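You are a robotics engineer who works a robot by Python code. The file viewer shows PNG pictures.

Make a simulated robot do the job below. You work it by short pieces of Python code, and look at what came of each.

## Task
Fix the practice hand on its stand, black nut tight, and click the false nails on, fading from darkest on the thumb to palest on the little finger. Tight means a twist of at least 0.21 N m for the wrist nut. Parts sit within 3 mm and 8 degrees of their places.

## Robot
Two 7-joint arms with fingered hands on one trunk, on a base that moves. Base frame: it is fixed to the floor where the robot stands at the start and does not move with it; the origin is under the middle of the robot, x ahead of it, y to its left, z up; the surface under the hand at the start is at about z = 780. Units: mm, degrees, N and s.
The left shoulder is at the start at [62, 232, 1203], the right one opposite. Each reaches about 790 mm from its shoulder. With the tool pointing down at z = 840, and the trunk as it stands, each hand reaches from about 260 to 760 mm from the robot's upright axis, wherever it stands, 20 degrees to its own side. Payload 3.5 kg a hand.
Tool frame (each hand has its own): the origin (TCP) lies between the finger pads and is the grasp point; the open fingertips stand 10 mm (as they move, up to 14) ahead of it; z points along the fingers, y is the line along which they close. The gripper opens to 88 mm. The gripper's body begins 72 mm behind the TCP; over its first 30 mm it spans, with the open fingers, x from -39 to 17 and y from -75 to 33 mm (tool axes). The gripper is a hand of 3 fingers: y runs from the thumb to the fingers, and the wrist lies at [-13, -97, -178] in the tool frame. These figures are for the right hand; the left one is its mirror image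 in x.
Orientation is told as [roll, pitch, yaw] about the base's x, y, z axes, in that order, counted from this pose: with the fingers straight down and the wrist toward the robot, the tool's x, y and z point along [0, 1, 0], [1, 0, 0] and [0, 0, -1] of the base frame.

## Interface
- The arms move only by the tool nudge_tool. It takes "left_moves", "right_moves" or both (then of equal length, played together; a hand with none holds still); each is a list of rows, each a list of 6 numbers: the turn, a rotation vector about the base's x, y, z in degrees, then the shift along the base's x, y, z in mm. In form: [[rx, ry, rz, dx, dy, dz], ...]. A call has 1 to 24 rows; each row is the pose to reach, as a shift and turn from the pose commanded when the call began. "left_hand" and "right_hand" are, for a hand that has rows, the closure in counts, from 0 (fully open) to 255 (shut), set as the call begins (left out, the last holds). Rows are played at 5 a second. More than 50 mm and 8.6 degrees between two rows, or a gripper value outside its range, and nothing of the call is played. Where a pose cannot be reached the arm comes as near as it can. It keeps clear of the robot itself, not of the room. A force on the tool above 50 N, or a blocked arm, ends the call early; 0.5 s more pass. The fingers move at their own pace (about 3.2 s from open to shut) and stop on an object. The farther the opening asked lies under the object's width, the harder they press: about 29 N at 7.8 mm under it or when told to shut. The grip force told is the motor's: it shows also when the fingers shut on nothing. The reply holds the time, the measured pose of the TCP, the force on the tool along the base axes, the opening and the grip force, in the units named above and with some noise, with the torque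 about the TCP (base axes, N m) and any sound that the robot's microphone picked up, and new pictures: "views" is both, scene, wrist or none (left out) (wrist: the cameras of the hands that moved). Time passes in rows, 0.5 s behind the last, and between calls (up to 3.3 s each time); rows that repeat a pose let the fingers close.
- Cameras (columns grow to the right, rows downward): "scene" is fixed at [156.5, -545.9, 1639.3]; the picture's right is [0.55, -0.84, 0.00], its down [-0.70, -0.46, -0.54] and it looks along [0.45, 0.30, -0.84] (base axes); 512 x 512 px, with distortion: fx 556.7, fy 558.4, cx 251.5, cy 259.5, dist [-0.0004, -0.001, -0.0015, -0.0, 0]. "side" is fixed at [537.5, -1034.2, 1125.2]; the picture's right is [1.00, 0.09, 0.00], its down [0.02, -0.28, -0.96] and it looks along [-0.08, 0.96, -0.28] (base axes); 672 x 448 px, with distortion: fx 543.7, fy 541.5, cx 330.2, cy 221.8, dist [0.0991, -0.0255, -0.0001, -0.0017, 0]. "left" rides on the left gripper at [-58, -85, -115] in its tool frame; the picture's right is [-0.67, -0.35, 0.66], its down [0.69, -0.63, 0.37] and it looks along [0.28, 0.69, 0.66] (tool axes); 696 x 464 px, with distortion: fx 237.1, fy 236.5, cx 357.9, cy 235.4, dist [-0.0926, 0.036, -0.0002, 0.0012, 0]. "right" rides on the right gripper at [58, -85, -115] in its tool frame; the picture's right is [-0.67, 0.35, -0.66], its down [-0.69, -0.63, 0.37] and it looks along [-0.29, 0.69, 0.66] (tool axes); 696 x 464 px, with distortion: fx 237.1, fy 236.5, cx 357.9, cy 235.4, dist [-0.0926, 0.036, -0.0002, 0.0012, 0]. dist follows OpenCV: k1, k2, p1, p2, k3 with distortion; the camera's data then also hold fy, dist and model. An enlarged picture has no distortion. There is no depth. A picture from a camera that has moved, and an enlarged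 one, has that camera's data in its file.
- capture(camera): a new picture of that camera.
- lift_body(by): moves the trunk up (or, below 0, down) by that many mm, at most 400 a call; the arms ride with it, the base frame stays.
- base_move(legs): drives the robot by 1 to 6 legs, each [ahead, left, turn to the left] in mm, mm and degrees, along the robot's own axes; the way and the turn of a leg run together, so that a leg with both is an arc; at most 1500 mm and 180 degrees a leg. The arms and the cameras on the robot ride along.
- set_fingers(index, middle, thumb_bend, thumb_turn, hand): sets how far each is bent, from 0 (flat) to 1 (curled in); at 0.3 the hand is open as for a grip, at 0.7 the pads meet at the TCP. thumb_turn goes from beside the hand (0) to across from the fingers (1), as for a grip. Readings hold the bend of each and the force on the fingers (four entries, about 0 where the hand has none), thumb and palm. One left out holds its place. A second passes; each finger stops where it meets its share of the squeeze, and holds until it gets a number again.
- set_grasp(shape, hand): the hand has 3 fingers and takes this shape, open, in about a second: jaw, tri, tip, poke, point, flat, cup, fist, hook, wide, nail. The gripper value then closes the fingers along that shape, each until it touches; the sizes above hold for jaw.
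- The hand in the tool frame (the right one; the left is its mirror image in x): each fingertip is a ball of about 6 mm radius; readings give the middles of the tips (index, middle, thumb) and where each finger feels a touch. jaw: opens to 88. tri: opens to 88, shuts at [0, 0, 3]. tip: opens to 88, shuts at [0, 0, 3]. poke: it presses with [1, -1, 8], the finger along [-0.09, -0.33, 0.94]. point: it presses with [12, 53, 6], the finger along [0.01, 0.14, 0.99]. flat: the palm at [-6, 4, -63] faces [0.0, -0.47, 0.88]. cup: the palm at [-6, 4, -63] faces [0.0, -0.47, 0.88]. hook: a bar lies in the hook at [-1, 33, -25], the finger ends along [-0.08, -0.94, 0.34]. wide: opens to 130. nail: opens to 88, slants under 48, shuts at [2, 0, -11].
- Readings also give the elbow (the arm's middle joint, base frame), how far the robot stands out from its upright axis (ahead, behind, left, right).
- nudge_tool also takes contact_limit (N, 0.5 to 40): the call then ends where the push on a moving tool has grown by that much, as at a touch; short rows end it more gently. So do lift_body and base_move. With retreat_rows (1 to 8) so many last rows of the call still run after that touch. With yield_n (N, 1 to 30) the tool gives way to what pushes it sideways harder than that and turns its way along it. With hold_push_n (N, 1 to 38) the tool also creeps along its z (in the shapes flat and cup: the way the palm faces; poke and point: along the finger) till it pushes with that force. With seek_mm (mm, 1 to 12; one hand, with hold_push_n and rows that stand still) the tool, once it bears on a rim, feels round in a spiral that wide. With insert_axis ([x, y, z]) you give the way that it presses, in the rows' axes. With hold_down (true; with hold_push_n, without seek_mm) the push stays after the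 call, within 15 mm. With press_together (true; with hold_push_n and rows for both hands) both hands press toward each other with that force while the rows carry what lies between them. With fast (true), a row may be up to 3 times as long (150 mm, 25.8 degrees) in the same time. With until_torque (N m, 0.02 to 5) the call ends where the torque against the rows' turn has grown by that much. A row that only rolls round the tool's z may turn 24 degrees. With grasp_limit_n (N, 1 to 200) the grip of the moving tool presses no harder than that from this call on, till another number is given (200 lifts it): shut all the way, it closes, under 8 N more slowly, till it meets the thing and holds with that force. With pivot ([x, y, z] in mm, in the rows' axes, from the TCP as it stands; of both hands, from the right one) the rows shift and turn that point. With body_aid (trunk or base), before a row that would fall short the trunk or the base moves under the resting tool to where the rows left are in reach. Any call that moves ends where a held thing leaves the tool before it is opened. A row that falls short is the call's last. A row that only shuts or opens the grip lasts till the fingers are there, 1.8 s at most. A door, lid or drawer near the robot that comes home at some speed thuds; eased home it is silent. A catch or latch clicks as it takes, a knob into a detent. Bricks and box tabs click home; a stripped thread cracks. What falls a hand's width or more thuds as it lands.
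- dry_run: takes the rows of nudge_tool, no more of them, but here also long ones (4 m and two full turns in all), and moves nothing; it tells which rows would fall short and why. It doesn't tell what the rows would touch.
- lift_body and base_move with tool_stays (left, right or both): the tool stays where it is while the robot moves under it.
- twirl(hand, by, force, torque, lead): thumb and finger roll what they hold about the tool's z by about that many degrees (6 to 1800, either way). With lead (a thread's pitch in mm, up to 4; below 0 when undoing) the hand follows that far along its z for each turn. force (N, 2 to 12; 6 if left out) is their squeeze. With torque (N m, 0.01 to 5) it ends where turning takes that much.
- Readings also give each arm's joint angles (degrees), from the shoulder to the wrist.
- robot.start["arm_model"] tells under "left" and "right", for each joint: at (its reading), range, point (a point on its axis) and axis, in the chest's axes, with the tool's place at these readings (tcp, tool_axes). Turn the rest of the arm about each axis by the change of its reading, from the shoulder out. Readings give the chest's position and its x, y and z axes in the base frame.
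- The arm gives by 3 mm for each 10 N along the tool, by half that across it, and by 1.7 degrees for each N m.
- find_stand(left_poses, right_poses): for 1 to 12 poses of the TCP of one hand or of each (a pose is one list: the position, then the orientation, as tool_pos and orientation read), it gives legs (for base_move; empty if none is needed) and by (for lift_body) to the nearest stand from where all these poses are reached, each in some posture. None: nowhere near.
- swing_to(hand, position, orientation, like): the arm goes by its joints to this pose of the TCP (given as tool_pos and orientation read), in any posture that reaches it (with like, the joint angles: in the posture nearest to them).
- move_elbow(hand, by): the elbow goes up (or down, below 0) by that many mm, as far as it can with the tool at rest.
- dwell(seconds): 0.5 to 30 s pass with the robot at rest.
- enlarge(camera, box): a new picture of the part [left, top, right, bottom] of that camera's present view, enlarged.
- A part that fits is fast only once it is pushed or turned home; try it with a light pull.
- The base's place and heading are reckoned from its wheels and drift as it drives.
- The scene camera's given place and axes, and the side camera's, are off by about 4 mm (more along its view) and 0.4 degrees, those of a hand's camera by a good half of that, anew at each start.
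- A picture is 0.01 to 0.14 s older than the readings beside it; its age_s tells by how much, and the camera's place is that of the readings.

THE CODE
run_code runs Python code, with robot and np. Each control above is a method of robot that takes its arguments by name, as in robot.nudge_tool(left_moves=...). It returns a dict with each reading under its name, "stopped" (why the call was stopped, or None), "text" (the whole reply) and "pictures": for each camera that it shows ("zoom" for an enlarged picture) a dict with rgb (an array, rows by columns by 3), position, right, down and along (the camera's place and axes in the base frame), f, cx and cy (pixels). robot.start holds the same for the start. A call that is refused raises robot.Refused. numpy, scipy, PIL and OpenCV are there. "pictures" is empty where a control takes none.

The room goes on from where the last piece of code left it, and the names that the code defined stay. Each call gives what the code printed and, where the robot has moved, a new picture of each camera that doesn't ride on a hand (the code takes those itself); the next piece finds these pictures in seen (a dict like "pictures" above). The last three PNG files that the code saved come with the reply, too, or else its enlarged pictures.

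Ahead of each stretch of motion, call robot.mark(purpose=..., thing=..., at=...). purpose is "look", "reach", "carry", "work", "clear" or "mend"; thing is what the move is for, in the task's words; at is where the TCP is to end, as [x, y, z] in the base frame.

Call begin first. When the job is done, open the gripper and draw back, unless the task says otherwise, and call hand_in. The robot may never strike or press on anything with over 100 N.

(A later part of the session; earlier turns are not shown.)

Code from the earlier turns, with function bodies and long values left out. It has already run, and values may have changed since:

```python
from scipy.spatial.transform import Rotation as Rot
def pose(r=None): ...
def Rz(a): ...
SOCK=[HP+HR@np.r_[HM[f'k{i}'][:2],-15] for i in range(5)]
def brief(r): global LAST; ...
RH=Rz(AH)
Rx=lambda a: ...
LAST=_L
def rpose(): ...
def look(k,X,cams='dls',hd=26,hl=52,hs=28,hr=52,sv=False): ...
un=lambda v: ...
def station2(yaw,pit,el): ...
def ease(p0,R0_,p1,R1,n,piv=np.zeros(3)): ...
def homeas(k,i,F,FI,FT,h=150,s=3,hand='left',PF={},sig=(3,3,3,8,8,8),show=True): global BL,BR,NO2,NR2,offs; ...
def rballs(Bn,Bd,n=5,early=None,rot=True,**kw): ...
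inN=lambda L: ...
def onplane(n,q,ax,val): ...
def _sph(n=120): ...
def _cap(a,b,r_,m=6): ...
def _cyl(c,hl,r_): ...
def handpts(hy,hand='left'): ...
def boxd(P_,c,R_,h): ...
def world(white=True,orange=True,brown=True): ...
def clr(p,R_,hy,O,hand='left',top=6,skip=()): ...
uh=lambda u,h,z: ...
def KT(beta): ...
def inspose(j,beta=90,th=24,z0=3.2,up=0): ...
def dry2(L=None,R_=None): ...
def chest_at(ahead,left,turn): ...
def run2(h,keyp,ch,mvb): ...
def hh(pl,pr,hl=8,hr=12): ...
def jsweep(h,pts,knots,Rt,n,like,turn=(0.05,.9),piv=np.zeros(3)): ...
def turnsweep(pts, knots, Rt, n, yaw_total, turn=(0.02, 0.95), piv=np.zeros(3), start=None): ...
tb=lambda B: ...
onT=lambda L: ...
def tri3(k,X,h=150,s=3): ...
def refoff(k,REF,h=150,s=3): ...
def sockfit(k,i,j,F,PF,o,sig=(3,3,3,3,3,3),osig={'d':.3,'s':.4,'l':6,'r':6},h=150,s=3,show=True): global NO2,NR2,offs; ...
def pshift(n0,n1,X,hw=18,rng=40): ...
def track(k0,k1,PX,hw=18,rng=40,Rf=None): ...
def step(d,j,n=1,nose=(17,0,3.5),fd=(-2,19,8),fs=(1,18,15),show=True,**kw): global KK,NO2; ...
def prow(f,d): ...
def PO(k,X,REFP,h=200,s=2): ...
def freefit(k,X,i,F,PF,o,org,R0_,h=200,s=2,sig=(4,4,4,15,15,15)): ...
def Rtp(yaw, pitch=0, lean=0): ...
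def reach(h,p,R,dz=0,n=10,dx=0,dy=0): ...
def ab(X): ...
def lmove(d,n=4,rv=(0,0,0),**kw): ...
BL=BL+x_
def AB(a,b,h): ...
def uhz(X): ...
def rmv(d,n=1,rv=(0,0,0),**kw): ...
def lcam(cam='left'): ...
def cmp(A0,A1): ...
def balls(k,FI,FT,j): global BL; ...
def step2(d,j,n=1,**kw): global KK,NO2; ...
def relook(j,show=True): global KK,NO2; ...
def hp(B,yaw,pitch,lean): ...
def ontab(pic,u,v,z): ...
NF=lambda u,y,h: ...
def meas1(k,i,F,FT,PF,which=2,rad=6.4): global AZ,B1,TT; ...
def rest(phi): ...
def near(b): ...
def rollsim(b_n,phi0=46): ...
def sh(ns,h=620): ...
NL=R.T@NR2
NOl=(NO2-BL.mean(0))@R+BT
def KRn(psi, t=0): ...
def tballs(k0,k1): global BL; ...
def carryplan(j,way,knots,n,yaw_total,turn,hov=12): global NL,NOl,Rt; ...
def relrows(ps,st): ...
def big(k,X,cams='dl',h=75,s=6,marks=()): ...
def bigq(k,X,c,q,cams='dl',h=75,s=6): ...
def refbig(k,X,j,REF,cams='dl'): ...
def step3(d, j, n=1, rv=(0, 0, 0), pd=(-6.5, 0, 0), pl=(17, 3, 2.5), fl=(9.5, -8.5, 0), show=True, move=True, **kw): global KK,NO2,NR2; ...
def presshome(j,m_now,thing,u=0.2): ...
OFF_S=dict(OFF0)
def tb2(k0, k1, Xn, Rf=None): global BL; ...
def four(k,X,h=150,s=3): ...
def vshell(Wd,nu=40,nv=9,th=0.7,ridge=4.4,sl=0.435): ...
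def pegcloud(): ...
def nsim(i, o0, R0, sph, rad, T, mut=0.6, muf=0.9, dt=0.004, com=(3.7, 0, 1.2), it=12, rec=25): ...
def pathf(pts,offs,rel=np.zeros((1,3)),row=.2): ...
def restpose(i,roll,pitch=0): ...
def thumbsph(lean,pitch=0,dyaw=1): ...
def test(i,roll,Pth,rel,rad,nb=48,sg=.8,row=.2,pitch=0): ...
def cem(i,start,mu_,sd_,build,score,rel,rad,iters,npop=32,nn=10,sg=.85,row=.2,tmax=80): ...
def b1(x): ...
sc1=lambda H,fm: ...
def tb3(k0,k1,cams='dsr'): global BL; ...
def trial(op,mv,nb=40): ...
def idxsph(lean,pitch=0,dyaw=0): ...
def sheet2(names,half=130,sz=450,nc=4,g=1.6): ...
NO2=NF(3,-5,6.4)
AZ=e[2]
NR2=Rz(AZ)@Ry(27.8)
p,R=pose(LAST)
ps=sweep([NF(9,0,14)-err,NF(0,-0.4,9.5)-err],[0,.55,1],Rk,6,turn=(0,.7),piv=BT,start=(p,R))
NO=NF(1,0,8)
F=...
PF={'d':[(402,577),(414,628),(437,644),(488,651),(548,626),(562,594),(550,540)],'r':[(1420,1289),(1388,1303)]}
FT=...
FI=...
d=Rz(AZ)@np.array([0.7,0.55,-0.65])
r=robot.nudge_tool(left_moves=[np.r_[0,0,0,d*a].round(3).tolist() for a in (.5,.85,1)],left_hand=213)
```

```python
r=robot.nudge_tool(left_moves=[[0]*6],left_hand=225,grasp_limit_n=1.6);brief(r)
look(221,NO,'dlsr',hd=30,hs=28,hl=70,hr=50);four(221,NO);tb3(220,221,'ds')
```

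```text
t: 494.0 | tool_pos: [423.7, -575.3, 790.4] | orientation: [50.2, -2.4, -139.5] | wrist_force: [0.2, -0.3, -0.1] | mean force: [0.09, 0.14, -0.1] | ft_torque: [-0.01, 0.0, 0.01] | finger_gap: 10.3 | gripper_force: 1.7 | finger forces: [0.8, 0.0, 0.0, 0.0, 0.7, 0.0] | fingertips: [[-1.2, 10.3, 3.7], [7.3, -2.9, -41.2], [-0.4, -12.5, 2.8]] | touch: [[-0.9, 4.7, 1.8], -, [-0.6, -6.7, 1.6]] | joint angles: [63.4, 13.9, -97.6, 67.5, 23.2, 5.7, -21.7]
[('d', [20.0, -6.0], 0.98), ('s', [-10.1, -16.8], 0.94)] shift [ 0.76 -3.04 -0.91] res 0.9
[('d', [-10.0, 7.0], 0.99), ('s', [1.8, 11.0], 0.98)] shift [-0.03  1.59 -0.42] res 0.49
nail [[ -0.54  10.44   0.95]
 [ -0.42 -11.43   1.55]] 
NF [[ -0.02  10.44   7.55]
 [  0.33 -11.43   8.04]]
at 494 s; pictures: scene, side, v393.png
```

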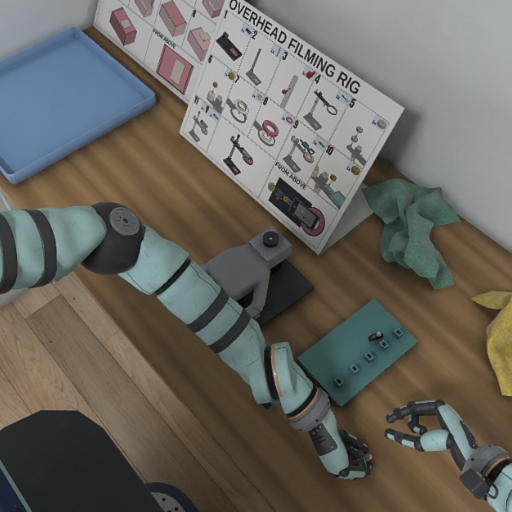

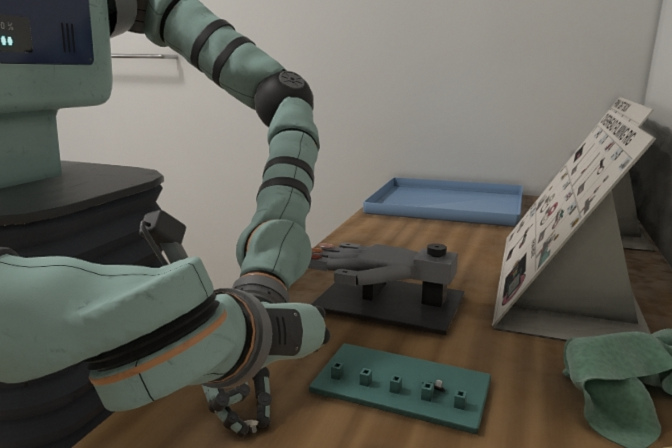

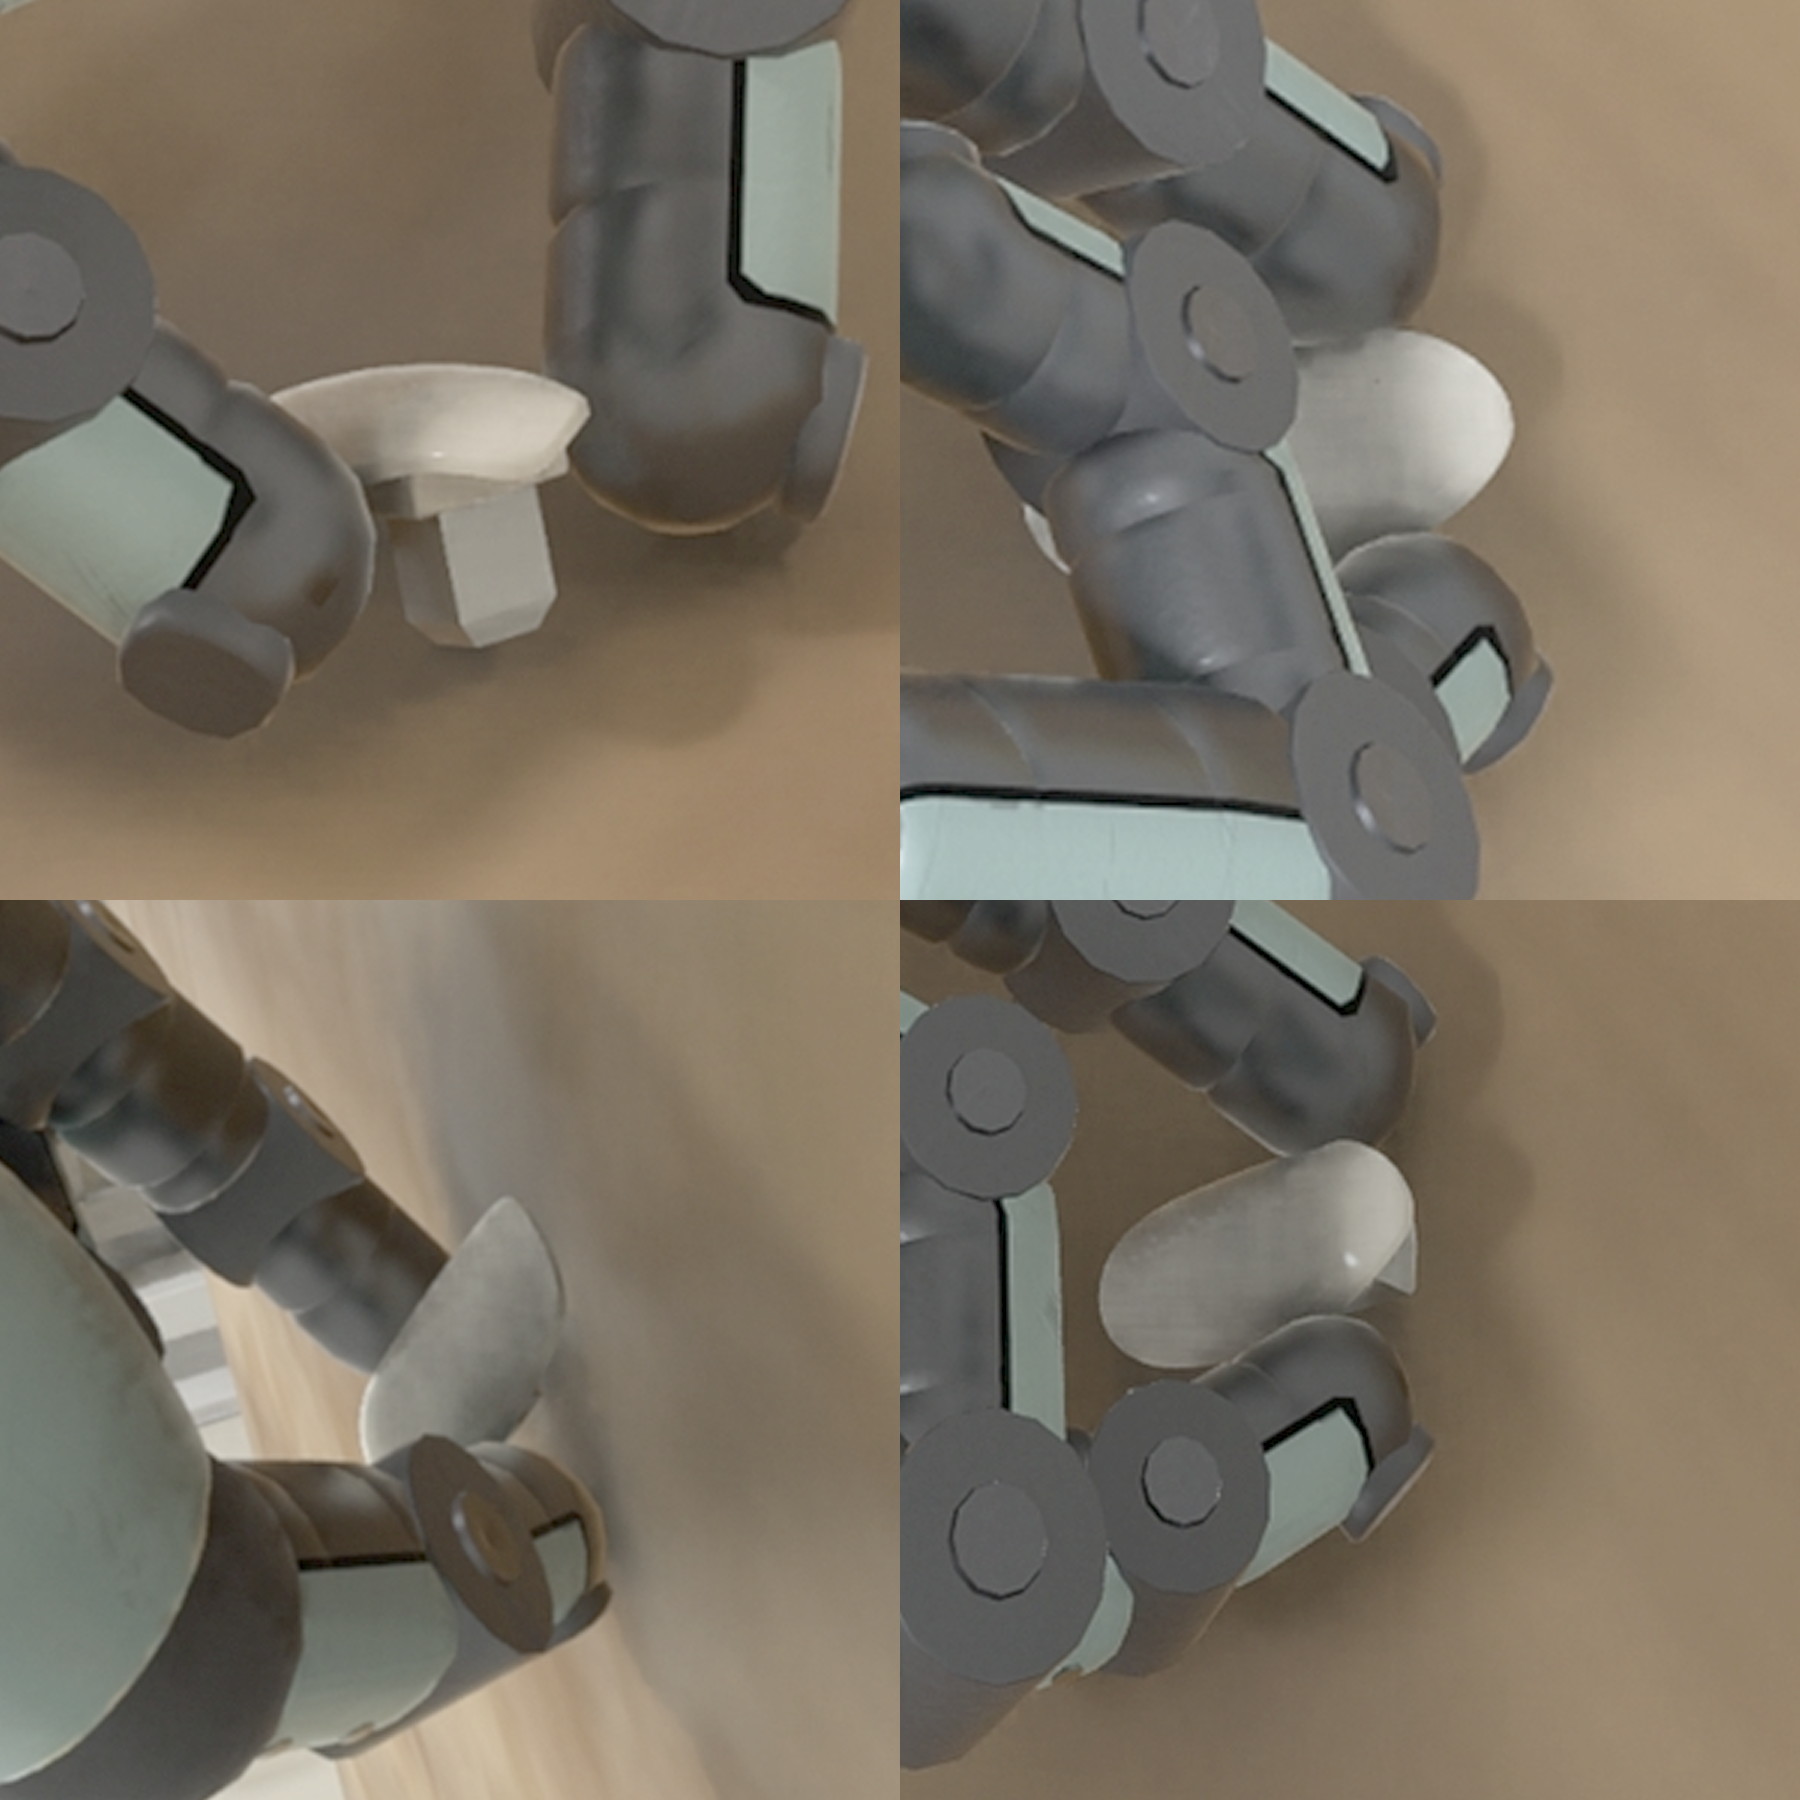

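```python
robot.mark(purpose='carry',thing='palest false nail to the little finger',at=(SOCK[4]+[0,0,18]).round(1).tolist())
r=robot.nudge_tool(left_moves=[[0,0,0,0,0,z] for z in (2,3.5,5,6,7)]);brief(r)
NO=NF(1,0,14);look(222,NO,'dlsr',hd=30,hs=28,hl=70,hr=50);four(222,NO)
```

```text
t: 495.2 | tool_pos: [421.9, -575.6, 796.5] | orientation: [50.2, -2.4, -139.5] | wrist_force: [-0.3, 0.1, -0.4] | ft_torque: [-0.01, 0.0, 0.02] | finger_gap: 9.7 | gripper_force: 0.7 | finger forces: [0.9, 0.0, 0.0, 0.1, 0.9, 0.0] | fingertips: [[-1.2, 10.2, 3.9], [6.1, -3.1, -41.6], [0.0, -11.8, 1.6]] | touch: [[-0.6, 5.9, 2.8], -, [-0.4, -6.5, 2.4]] | joint angles: [64.0, 14.8, -97.2, 69.4, 23.7, 4.3, -21.2]
at 495 s; pictures: scene, side, v394.png
```

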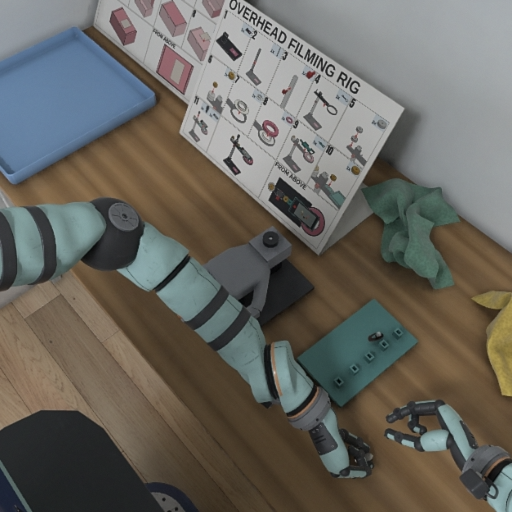

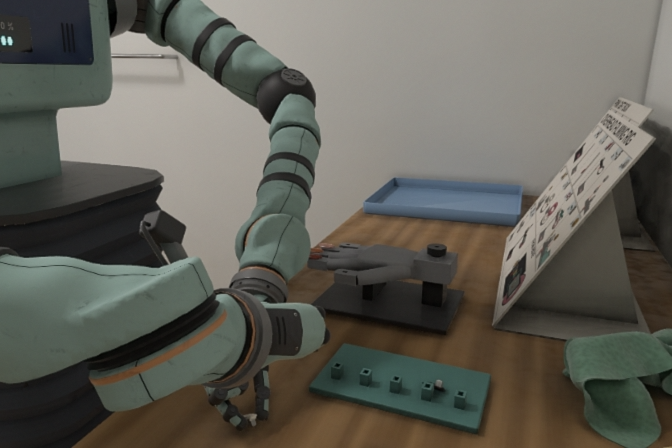

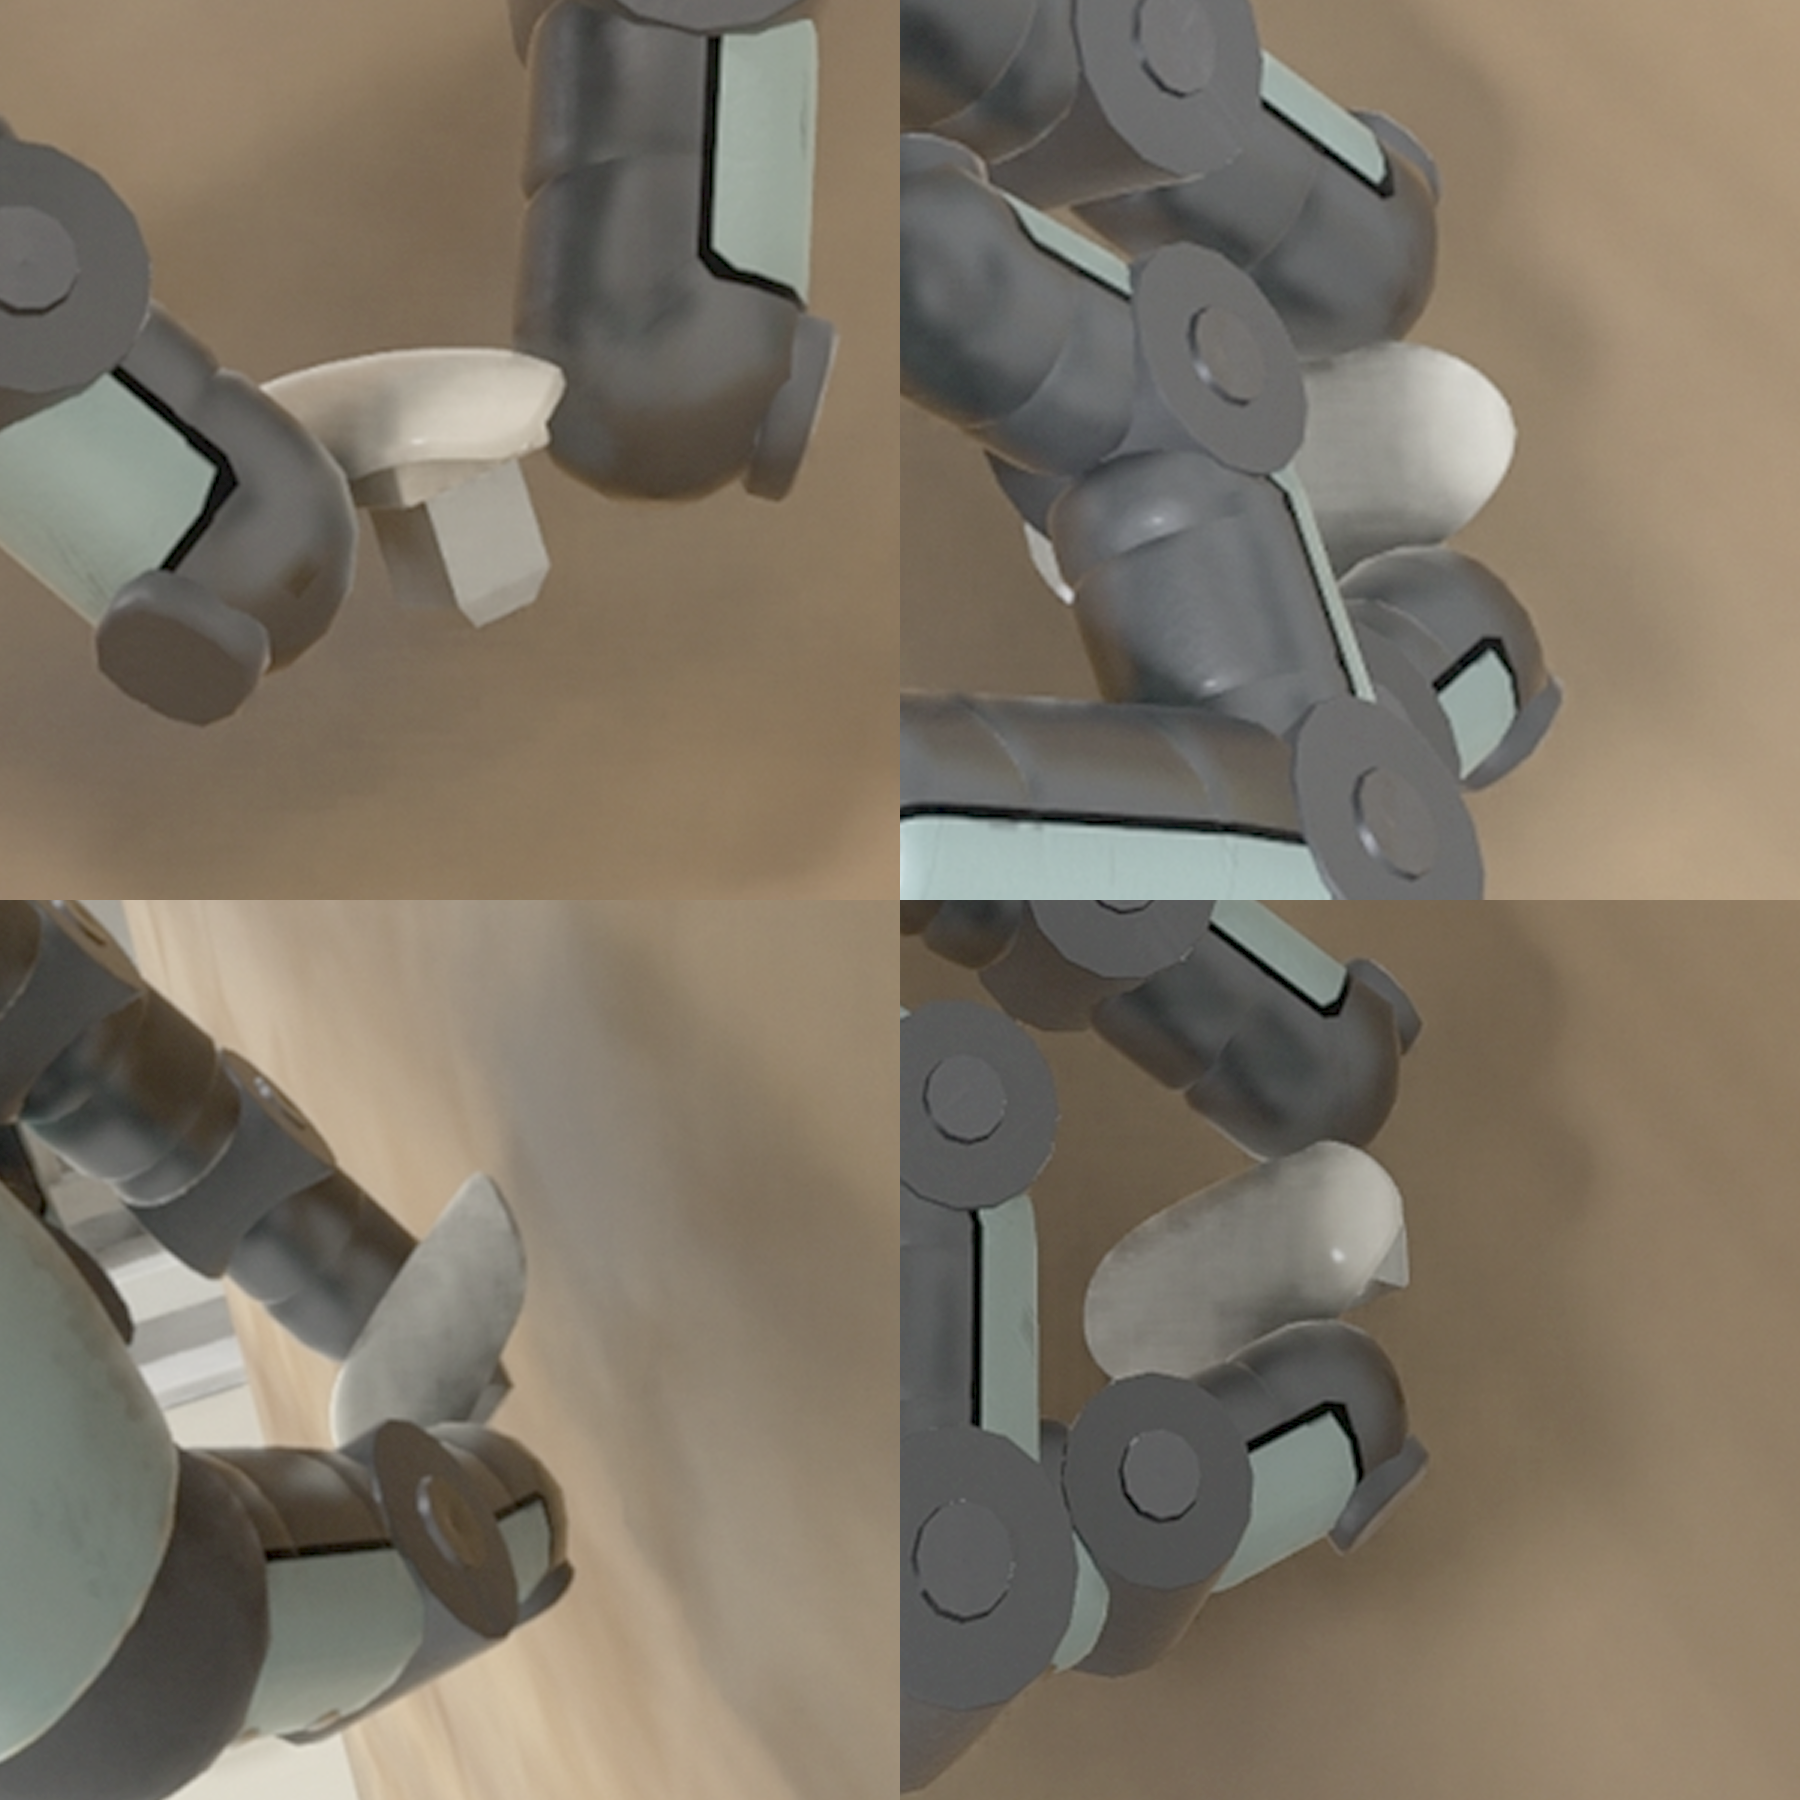

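```python
NO2=NO2+Rz(AZ)@[0.3,0.6,7];NR2=NR2@Rx(-3)
F={'d':[(265,384),(320,363),(400,350),(470,348),(520,353),(555,366),(566,382),(552,415)],
   's':[(1410,343),(1460,359),(1500,392),(1516,432),(1503,476),(1462,528),(1023,522),(1040,568),(1068,601)],
   'l':[(481,1171),(455,1195),(425,1238),(385,1295),(345,1360),(330,1400),(336,1435),(502,1200),(522,1245),(523,1285),(505,1335),(470,1410)],
   'r':[(1083,1315),(1096,1270),(1135,1230),(1205,1192),(1275,1158),(1330,1140),(1372,1156),(1398,1190),(1402,1225),(1090,1350),(1105,1372)]}
PF={'d':[(380,555),(394,602),(478,628),(536,600),(550,567),(533,510)],'r':[(1409,1283),(1405,1235)],'l':[(512,1385),(497,1408),(503,1367)]}
FT={'d':[(513,335),(560,468),(605,494),(665,501),(720,489)],'s':[(1432,200),(1437,245),(1426,300),(1400,338)],'r':[(1399,1070),(1387,1115),(1362,1146)]}
FI={'d':[(328,445),(350,487),(358,535),(346,590),(316,638),(283,665)],'s':[(1385,553),(1425,545),(1475,558),(1518,597),(1542,650)],'r':[(1288,1326),(1325,1320),(1363,1335),(1393,1370),(1408,1418)]}
homeas(222,1,F,FI,FT,PF=PF,sig=(2,2,2,8,5,5));print(Rot.from_matrix(Rz(-AZ)@NR2).as_euler('xyz',degrees=True))
```

```text
nail [0.05 0.01 0.28 0.83 0.34 3.03] peg tip [ 0.01  0.09 -5.72] cost 33.2 {'d222_n': [1.0, 1.6], 's222_n': [1.6, -0.7], 'l222_n': [-11.0, 14.2], 'r222_n': [-13.4, -36.8]}
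(np.float64(5.81), np.float64(0.35)) (np.float64(6.53), np.float64(0.27)) 
balls in nail [[ -0.86  10.93   1.62]
 [ -0.8  -11.14   1.29]] 
read [[ -4.07  11.27   0.64]
 [ -4.76 -10.85   1.69]]
balls in tool [[ -3.4   10.     4.26]
 [ -3.42 -12.03   2.97]]
nail in left tool [-4.72 -1.    4.65] [ -4.14 -22.11   0.36]
nail in right tool [-71.04 -16.43  67.56] [  43.55  135.46 -107.53]
[-0.62 28.26  3.29]
at 495 s; pictures: v395.png
```

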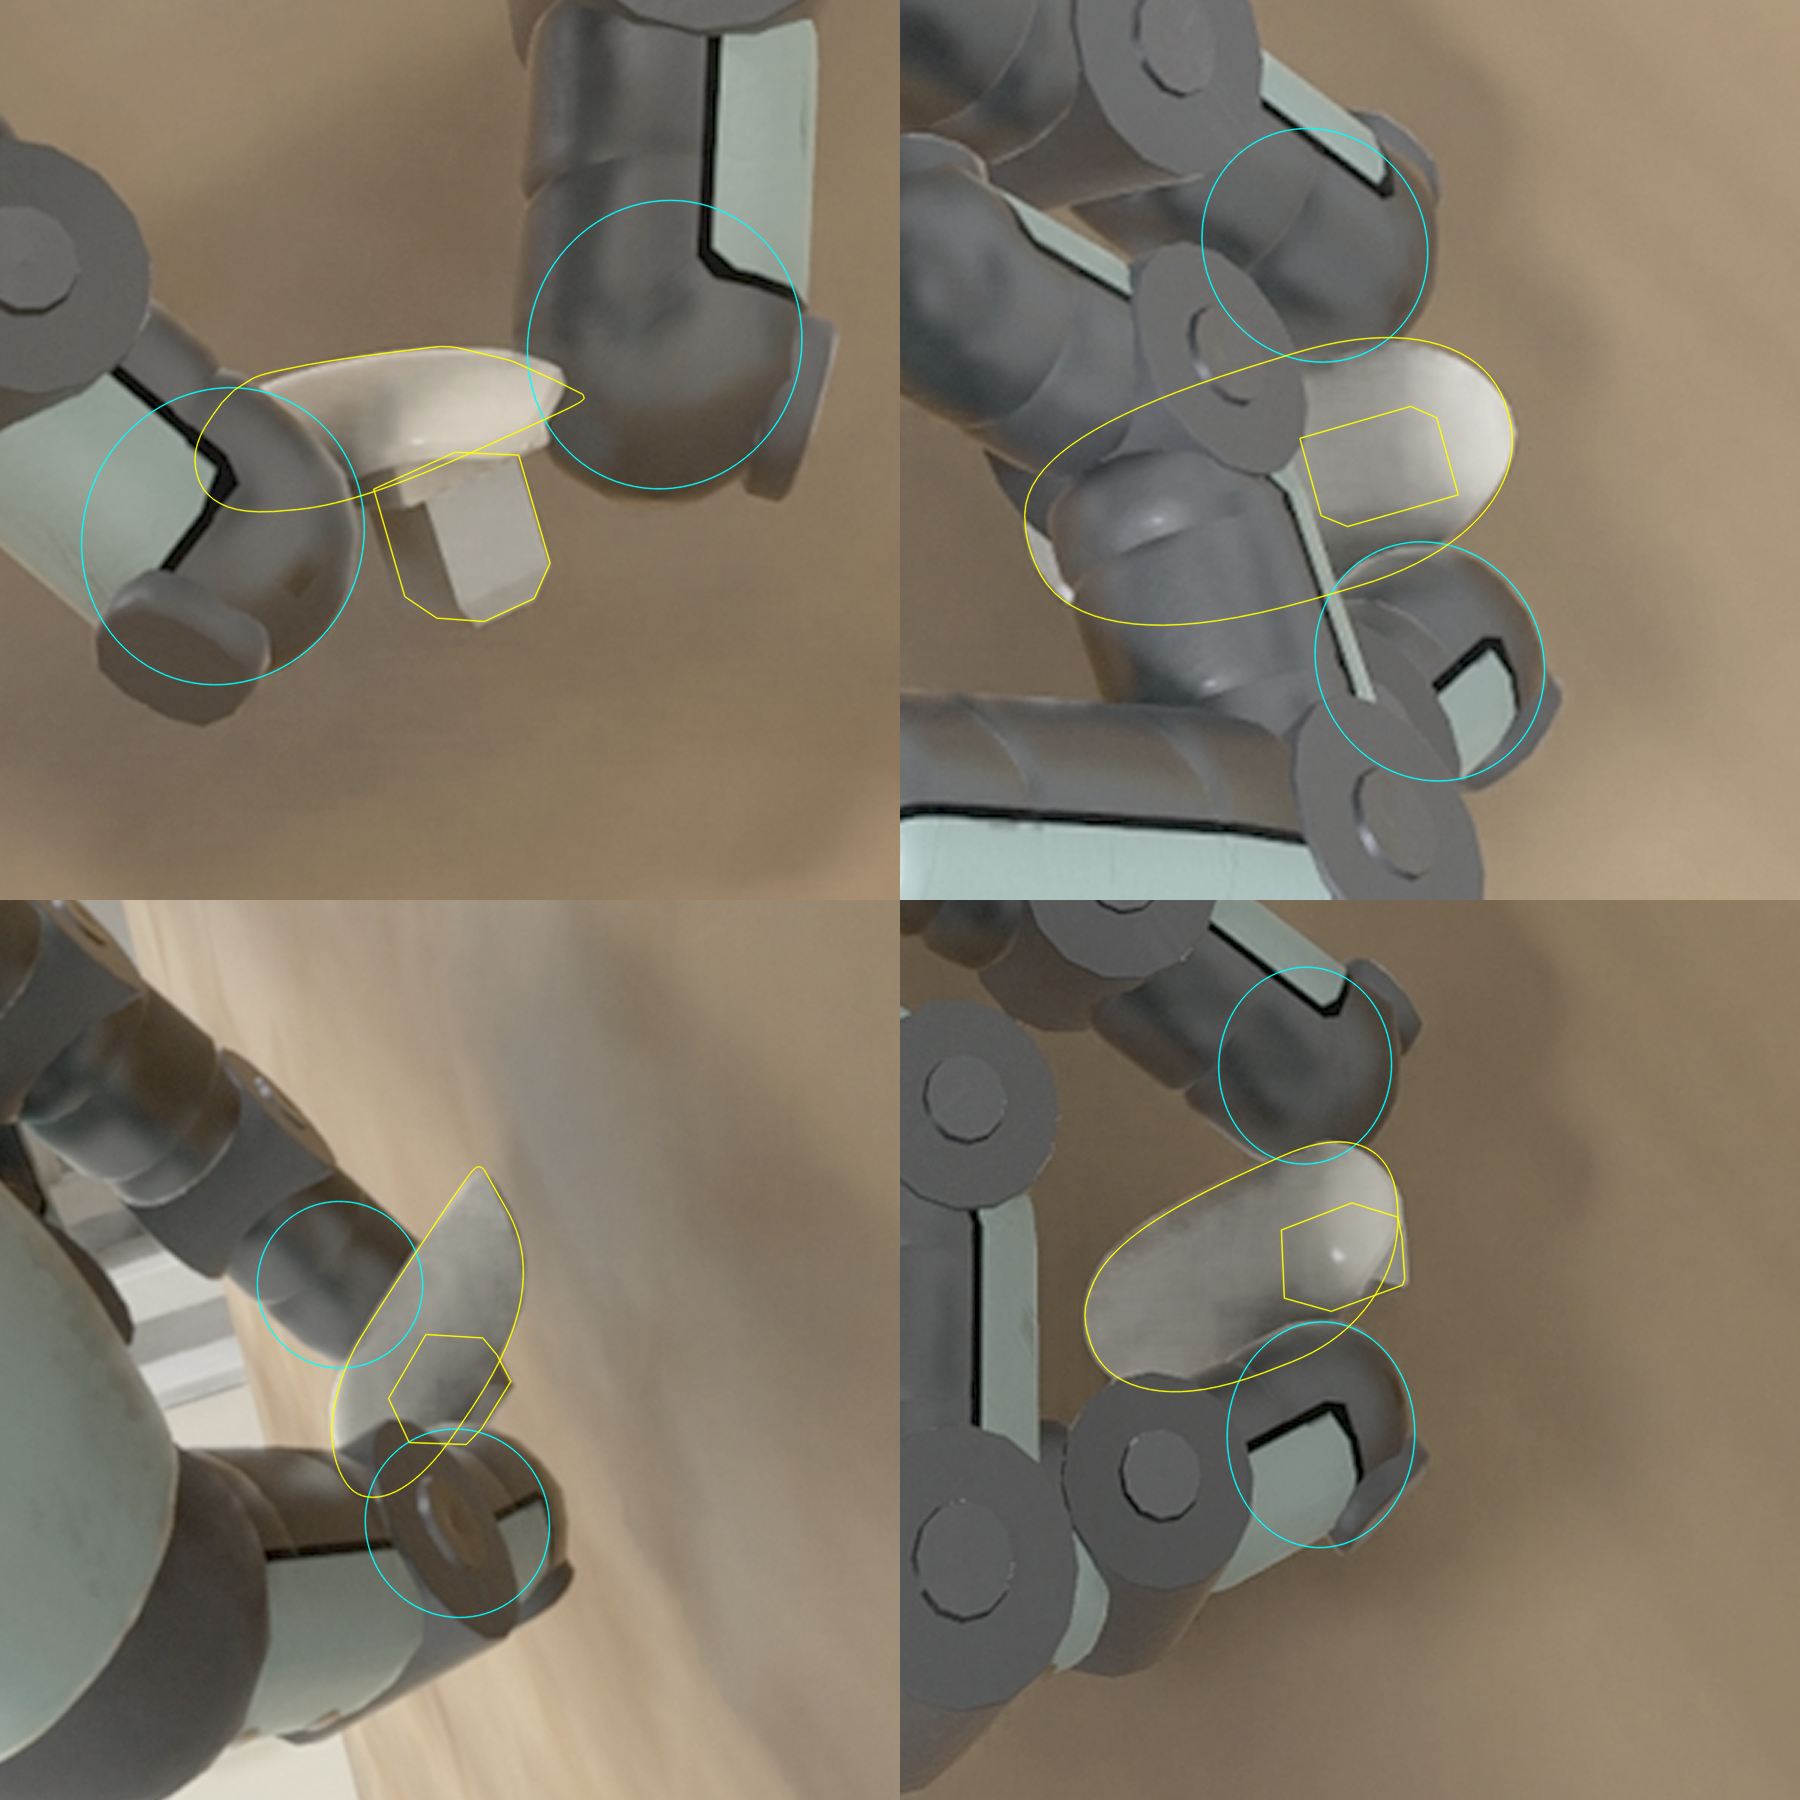

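```python
ps,rows=carryplan(4,[lambda o:o+[2,45,26],lambda o:np.array([440,-430,868]),lambda o:np.array([475,-280,888]),lambda o:SOCK[4]+[-1,-8,28]],[0,.17,.42,.7,.89,1],20,28.5,(0.06,.9),hov=12)
print(hh(ps,[rpose()]*len(ps),11,9))
```

```text
target ori [  21.93   -3.94 -109.32]
[ 424. -571.  797.] [(12.2, 'tnail', 'table'), (13.7, 't0', 'table')] nail (np.float64(12.8), 'table')
[ 424. -561.  803.] [(18.2, 'tnail', 'table'), (19.8, 't0', 'table')] nail (np.float64(18.8), 'table')
[ 425. -548.  810.] [(25.1, 'tnail', 'table'), (26.8, 't0', 'table')] nail (np.float64(25.8), 'table')
[ 426. -534.  818.] [(33.0, 'tnail', 'table'), (34.8, 't0', 'table')] nail (np.float64(33.8), 'table')
[ 427. -516.  828.] [(42.9, 'tnail', 'table'), (44.8, 't0', 'table')] nail (np.float64(43.8), 'table')
[ 430. -495.  840.] [(54.9, 'tnail', 'table'), (56.8, 't0', 'table')] nail (np.float64(55.9), 'table')
[ 433. -472.  853.] [(66.6, 'cam', 'red'), (67.2, 'tnail', 'table')] nail (np.float64(68.3), 'table')
[ 437. -446.  863.] [(66.0, 'cam', 'red'), (72.2, 'cam', 'f1')] nail (np.float64(79.0), 'table')
[ 442. -419.  870.] [(68.4, 'cam', 'red'), (75.1, 'cam', 'cap1')] nail (np.float64(86.0), 'table')
[ 448. -389.  876.] [(66.9, 'tj', 'f0'), (67.0, 'tnail', 'f0')] nail (np.float64(80.1), 'f0')
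[ 456. -357.  882.] [(43.8, 'tnail', 'f0'), (45.4, 'tnail', 'cap0')] nail (np.float64(57.1), 'f0')
[ 464. -325.  885.] [(34.4, 'tnail', 'cap0'), (35.4, 'tnail', 'f0')] nail (np.float64(40.7), 'f0')
[ 472. -295.  888.] [(26.3, 'tnail', 'phand'), (28.4, 't0', 'phand')] nail (np.float64(31.9), 'phand')
[ 478. -267.  888.] [(27.8, 'tnail', 'phand'), (29.7, 't0', 'phand')] nail (np.float64(30.1), 'phand')
[ 484. -238.  884.] [(26.3, 'tnail', 'phand'), (28.6, 't0', 'phand')] nail (np.float64(29.4), 'phand')
[ 490. -214.  879.] [(24.2, 'tnail', 'phand'), (26.5, 'tnail', 'f4')] nail (np.float64(27.4), 'pink')
[ 493. -199.  874.] [(21.1, 'tnail', 'f4'), (23.2, 'tnail', 'phand')] nail (np.float64(23.4), 'f4')
[ 494. -193.  868.] [(16.3, 'tnail', 'f4'), (18.3, 't0', 'f4')] nail (np.float64(18.2), 'f4')
[ 494. -190.  862.] [(12.2, 'tnail', 'f4'), (12.5, 't0', 'f4')] nail (np.float64(12.1), 'f4')
[ 494. -188.  856.] [(7.0, 't0', 'f4'), (7.3, 'inail', 'f3')] nail (np.float64(6.0), 'f4')
err 0 minmg 18 endmg 23 zw 921 q [  82.   73. -124.  107.   19.   16.    9.] elb [ 389.   76. 1257.] wr [ 478.  -67. 1025.]
2.748227738352927
every row is in reach
[54, 53, 51, 52, 58, 70, 88, 109, 132, 160, 190, 220, 249, 275, 303, 327, 341, 347, 350, 351]
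at 495 s; pictures: scene, side
```

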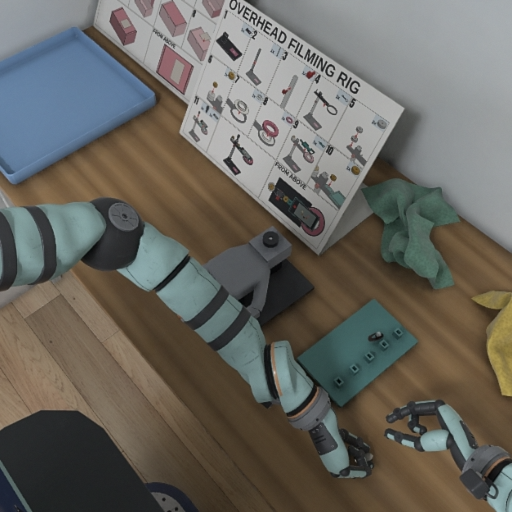

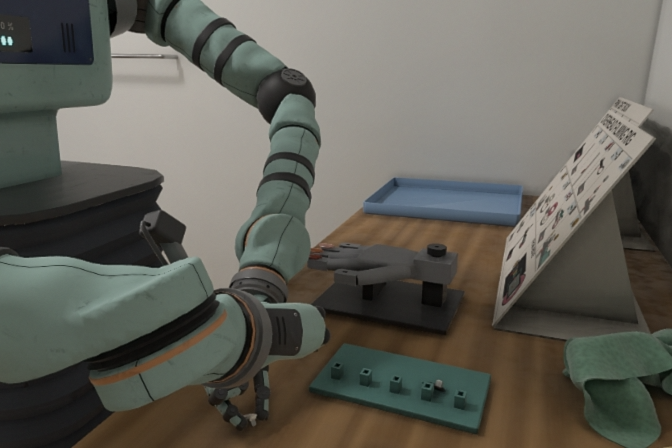

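```python
r=robot.nudge_tool(left_moves=rows);brief(r)
OFF0=OFF_S
p,R=pose(LAST);NO2=p+R@NOl;NR2=R@NL
NO=SOCK[4]+RH@[3,0,7]
look(223,NO,'dls',hd=24,hs=28,hl=60);tri3(223,NO)
```

```text
t: 500.0 | tool_pos: [494.6, -186.4, 862.7] | orientation: [22.1, -3.9, -109.2] | wrist_force: [0.3, -0.3, 0.1] | ft_torque: [0.03, 0.0, 0.0] | finger_gap: 9.7 | gripper_force: 0.6 | finger forces: [0.8, 0.0, 0.0, 0.0, 0.8, 0.0] | fingertips: [[-1.2, 10.2, 3.9], [6.1, -3.1, -41.6], [0.0, -11.8, 1.6]] | touch: [[-0.5, 4.9, 3.0], -, [-0.7, -5.9, 2.3]] | joint angles: [87.1, 70.2, -133.0, 106.4, 37.4, 19.9, -9.3]
at 500 s; pictures: scene, side, v396.png
```

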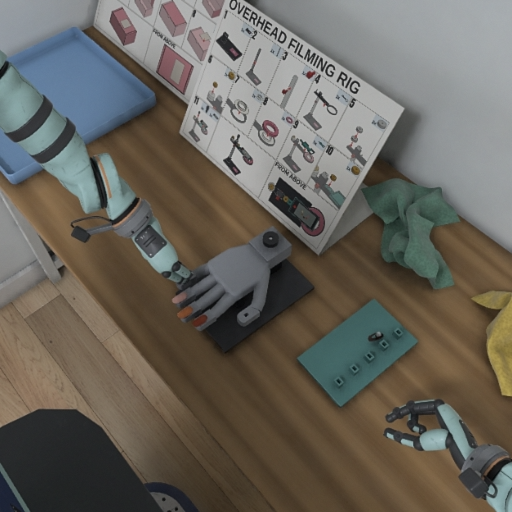

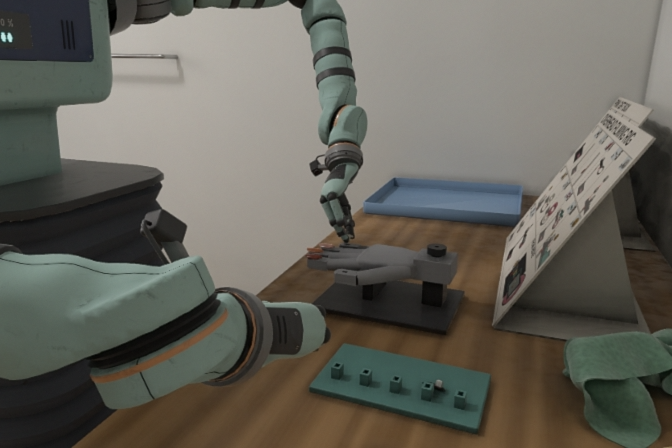

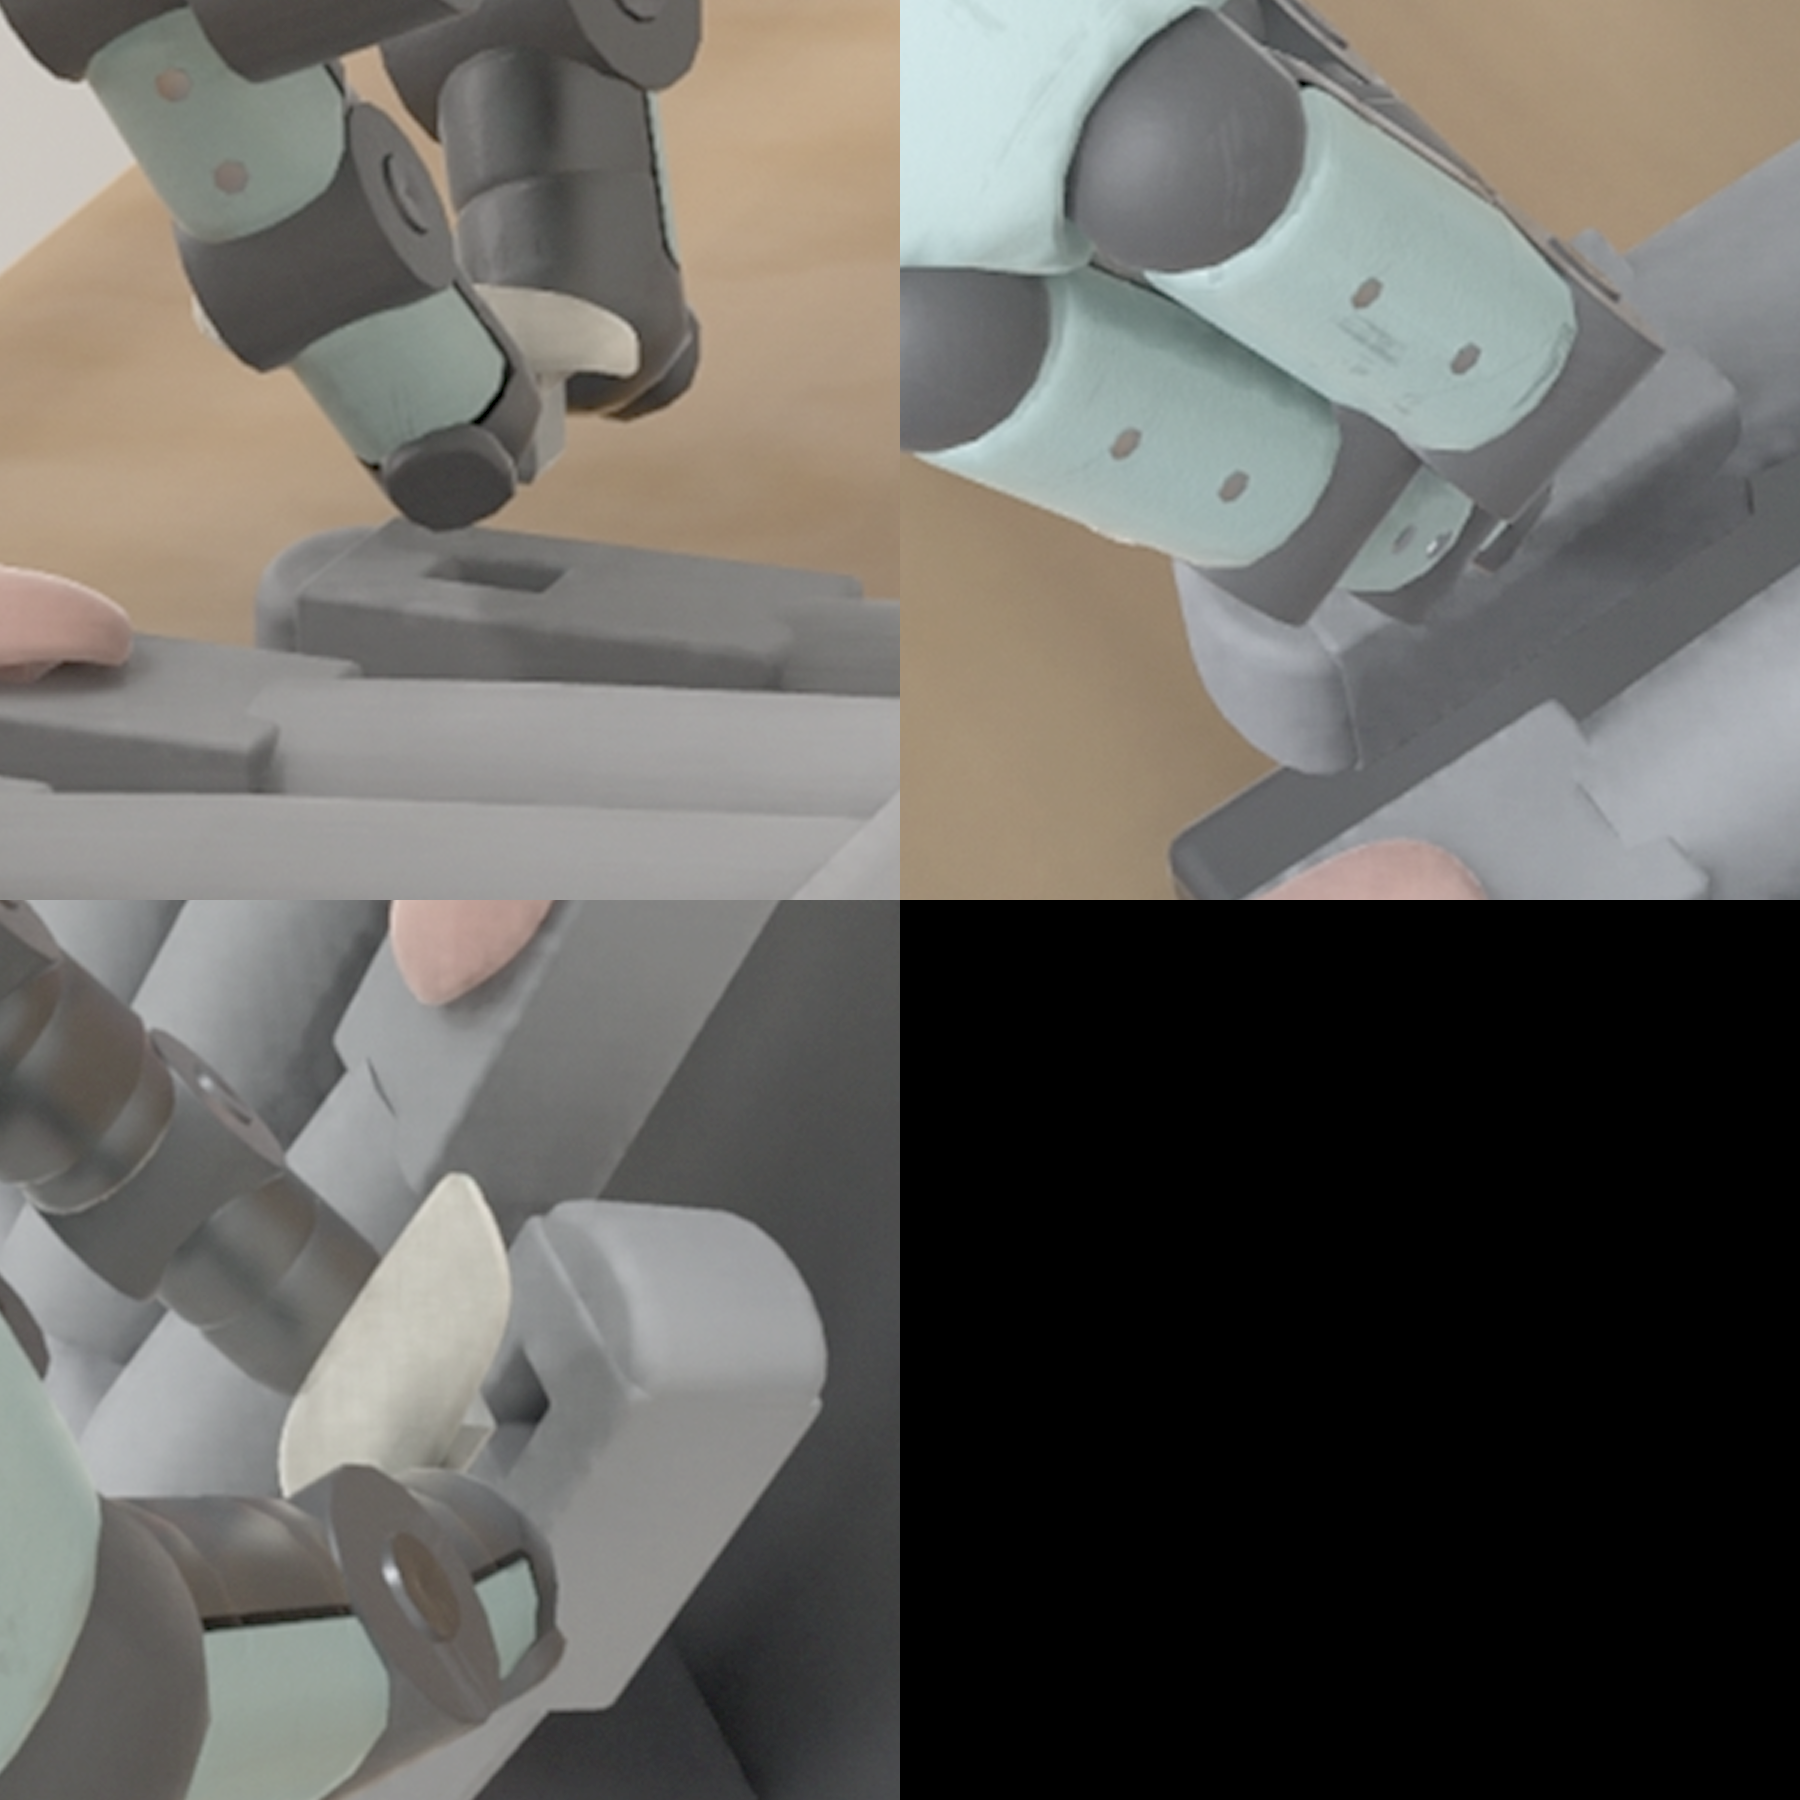

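```python
XB=SOCK[4]+RH@[0,0,5]; big(223,XB,'dl',75,6)
```

```text
at 500 s; pictures: v397.png
```

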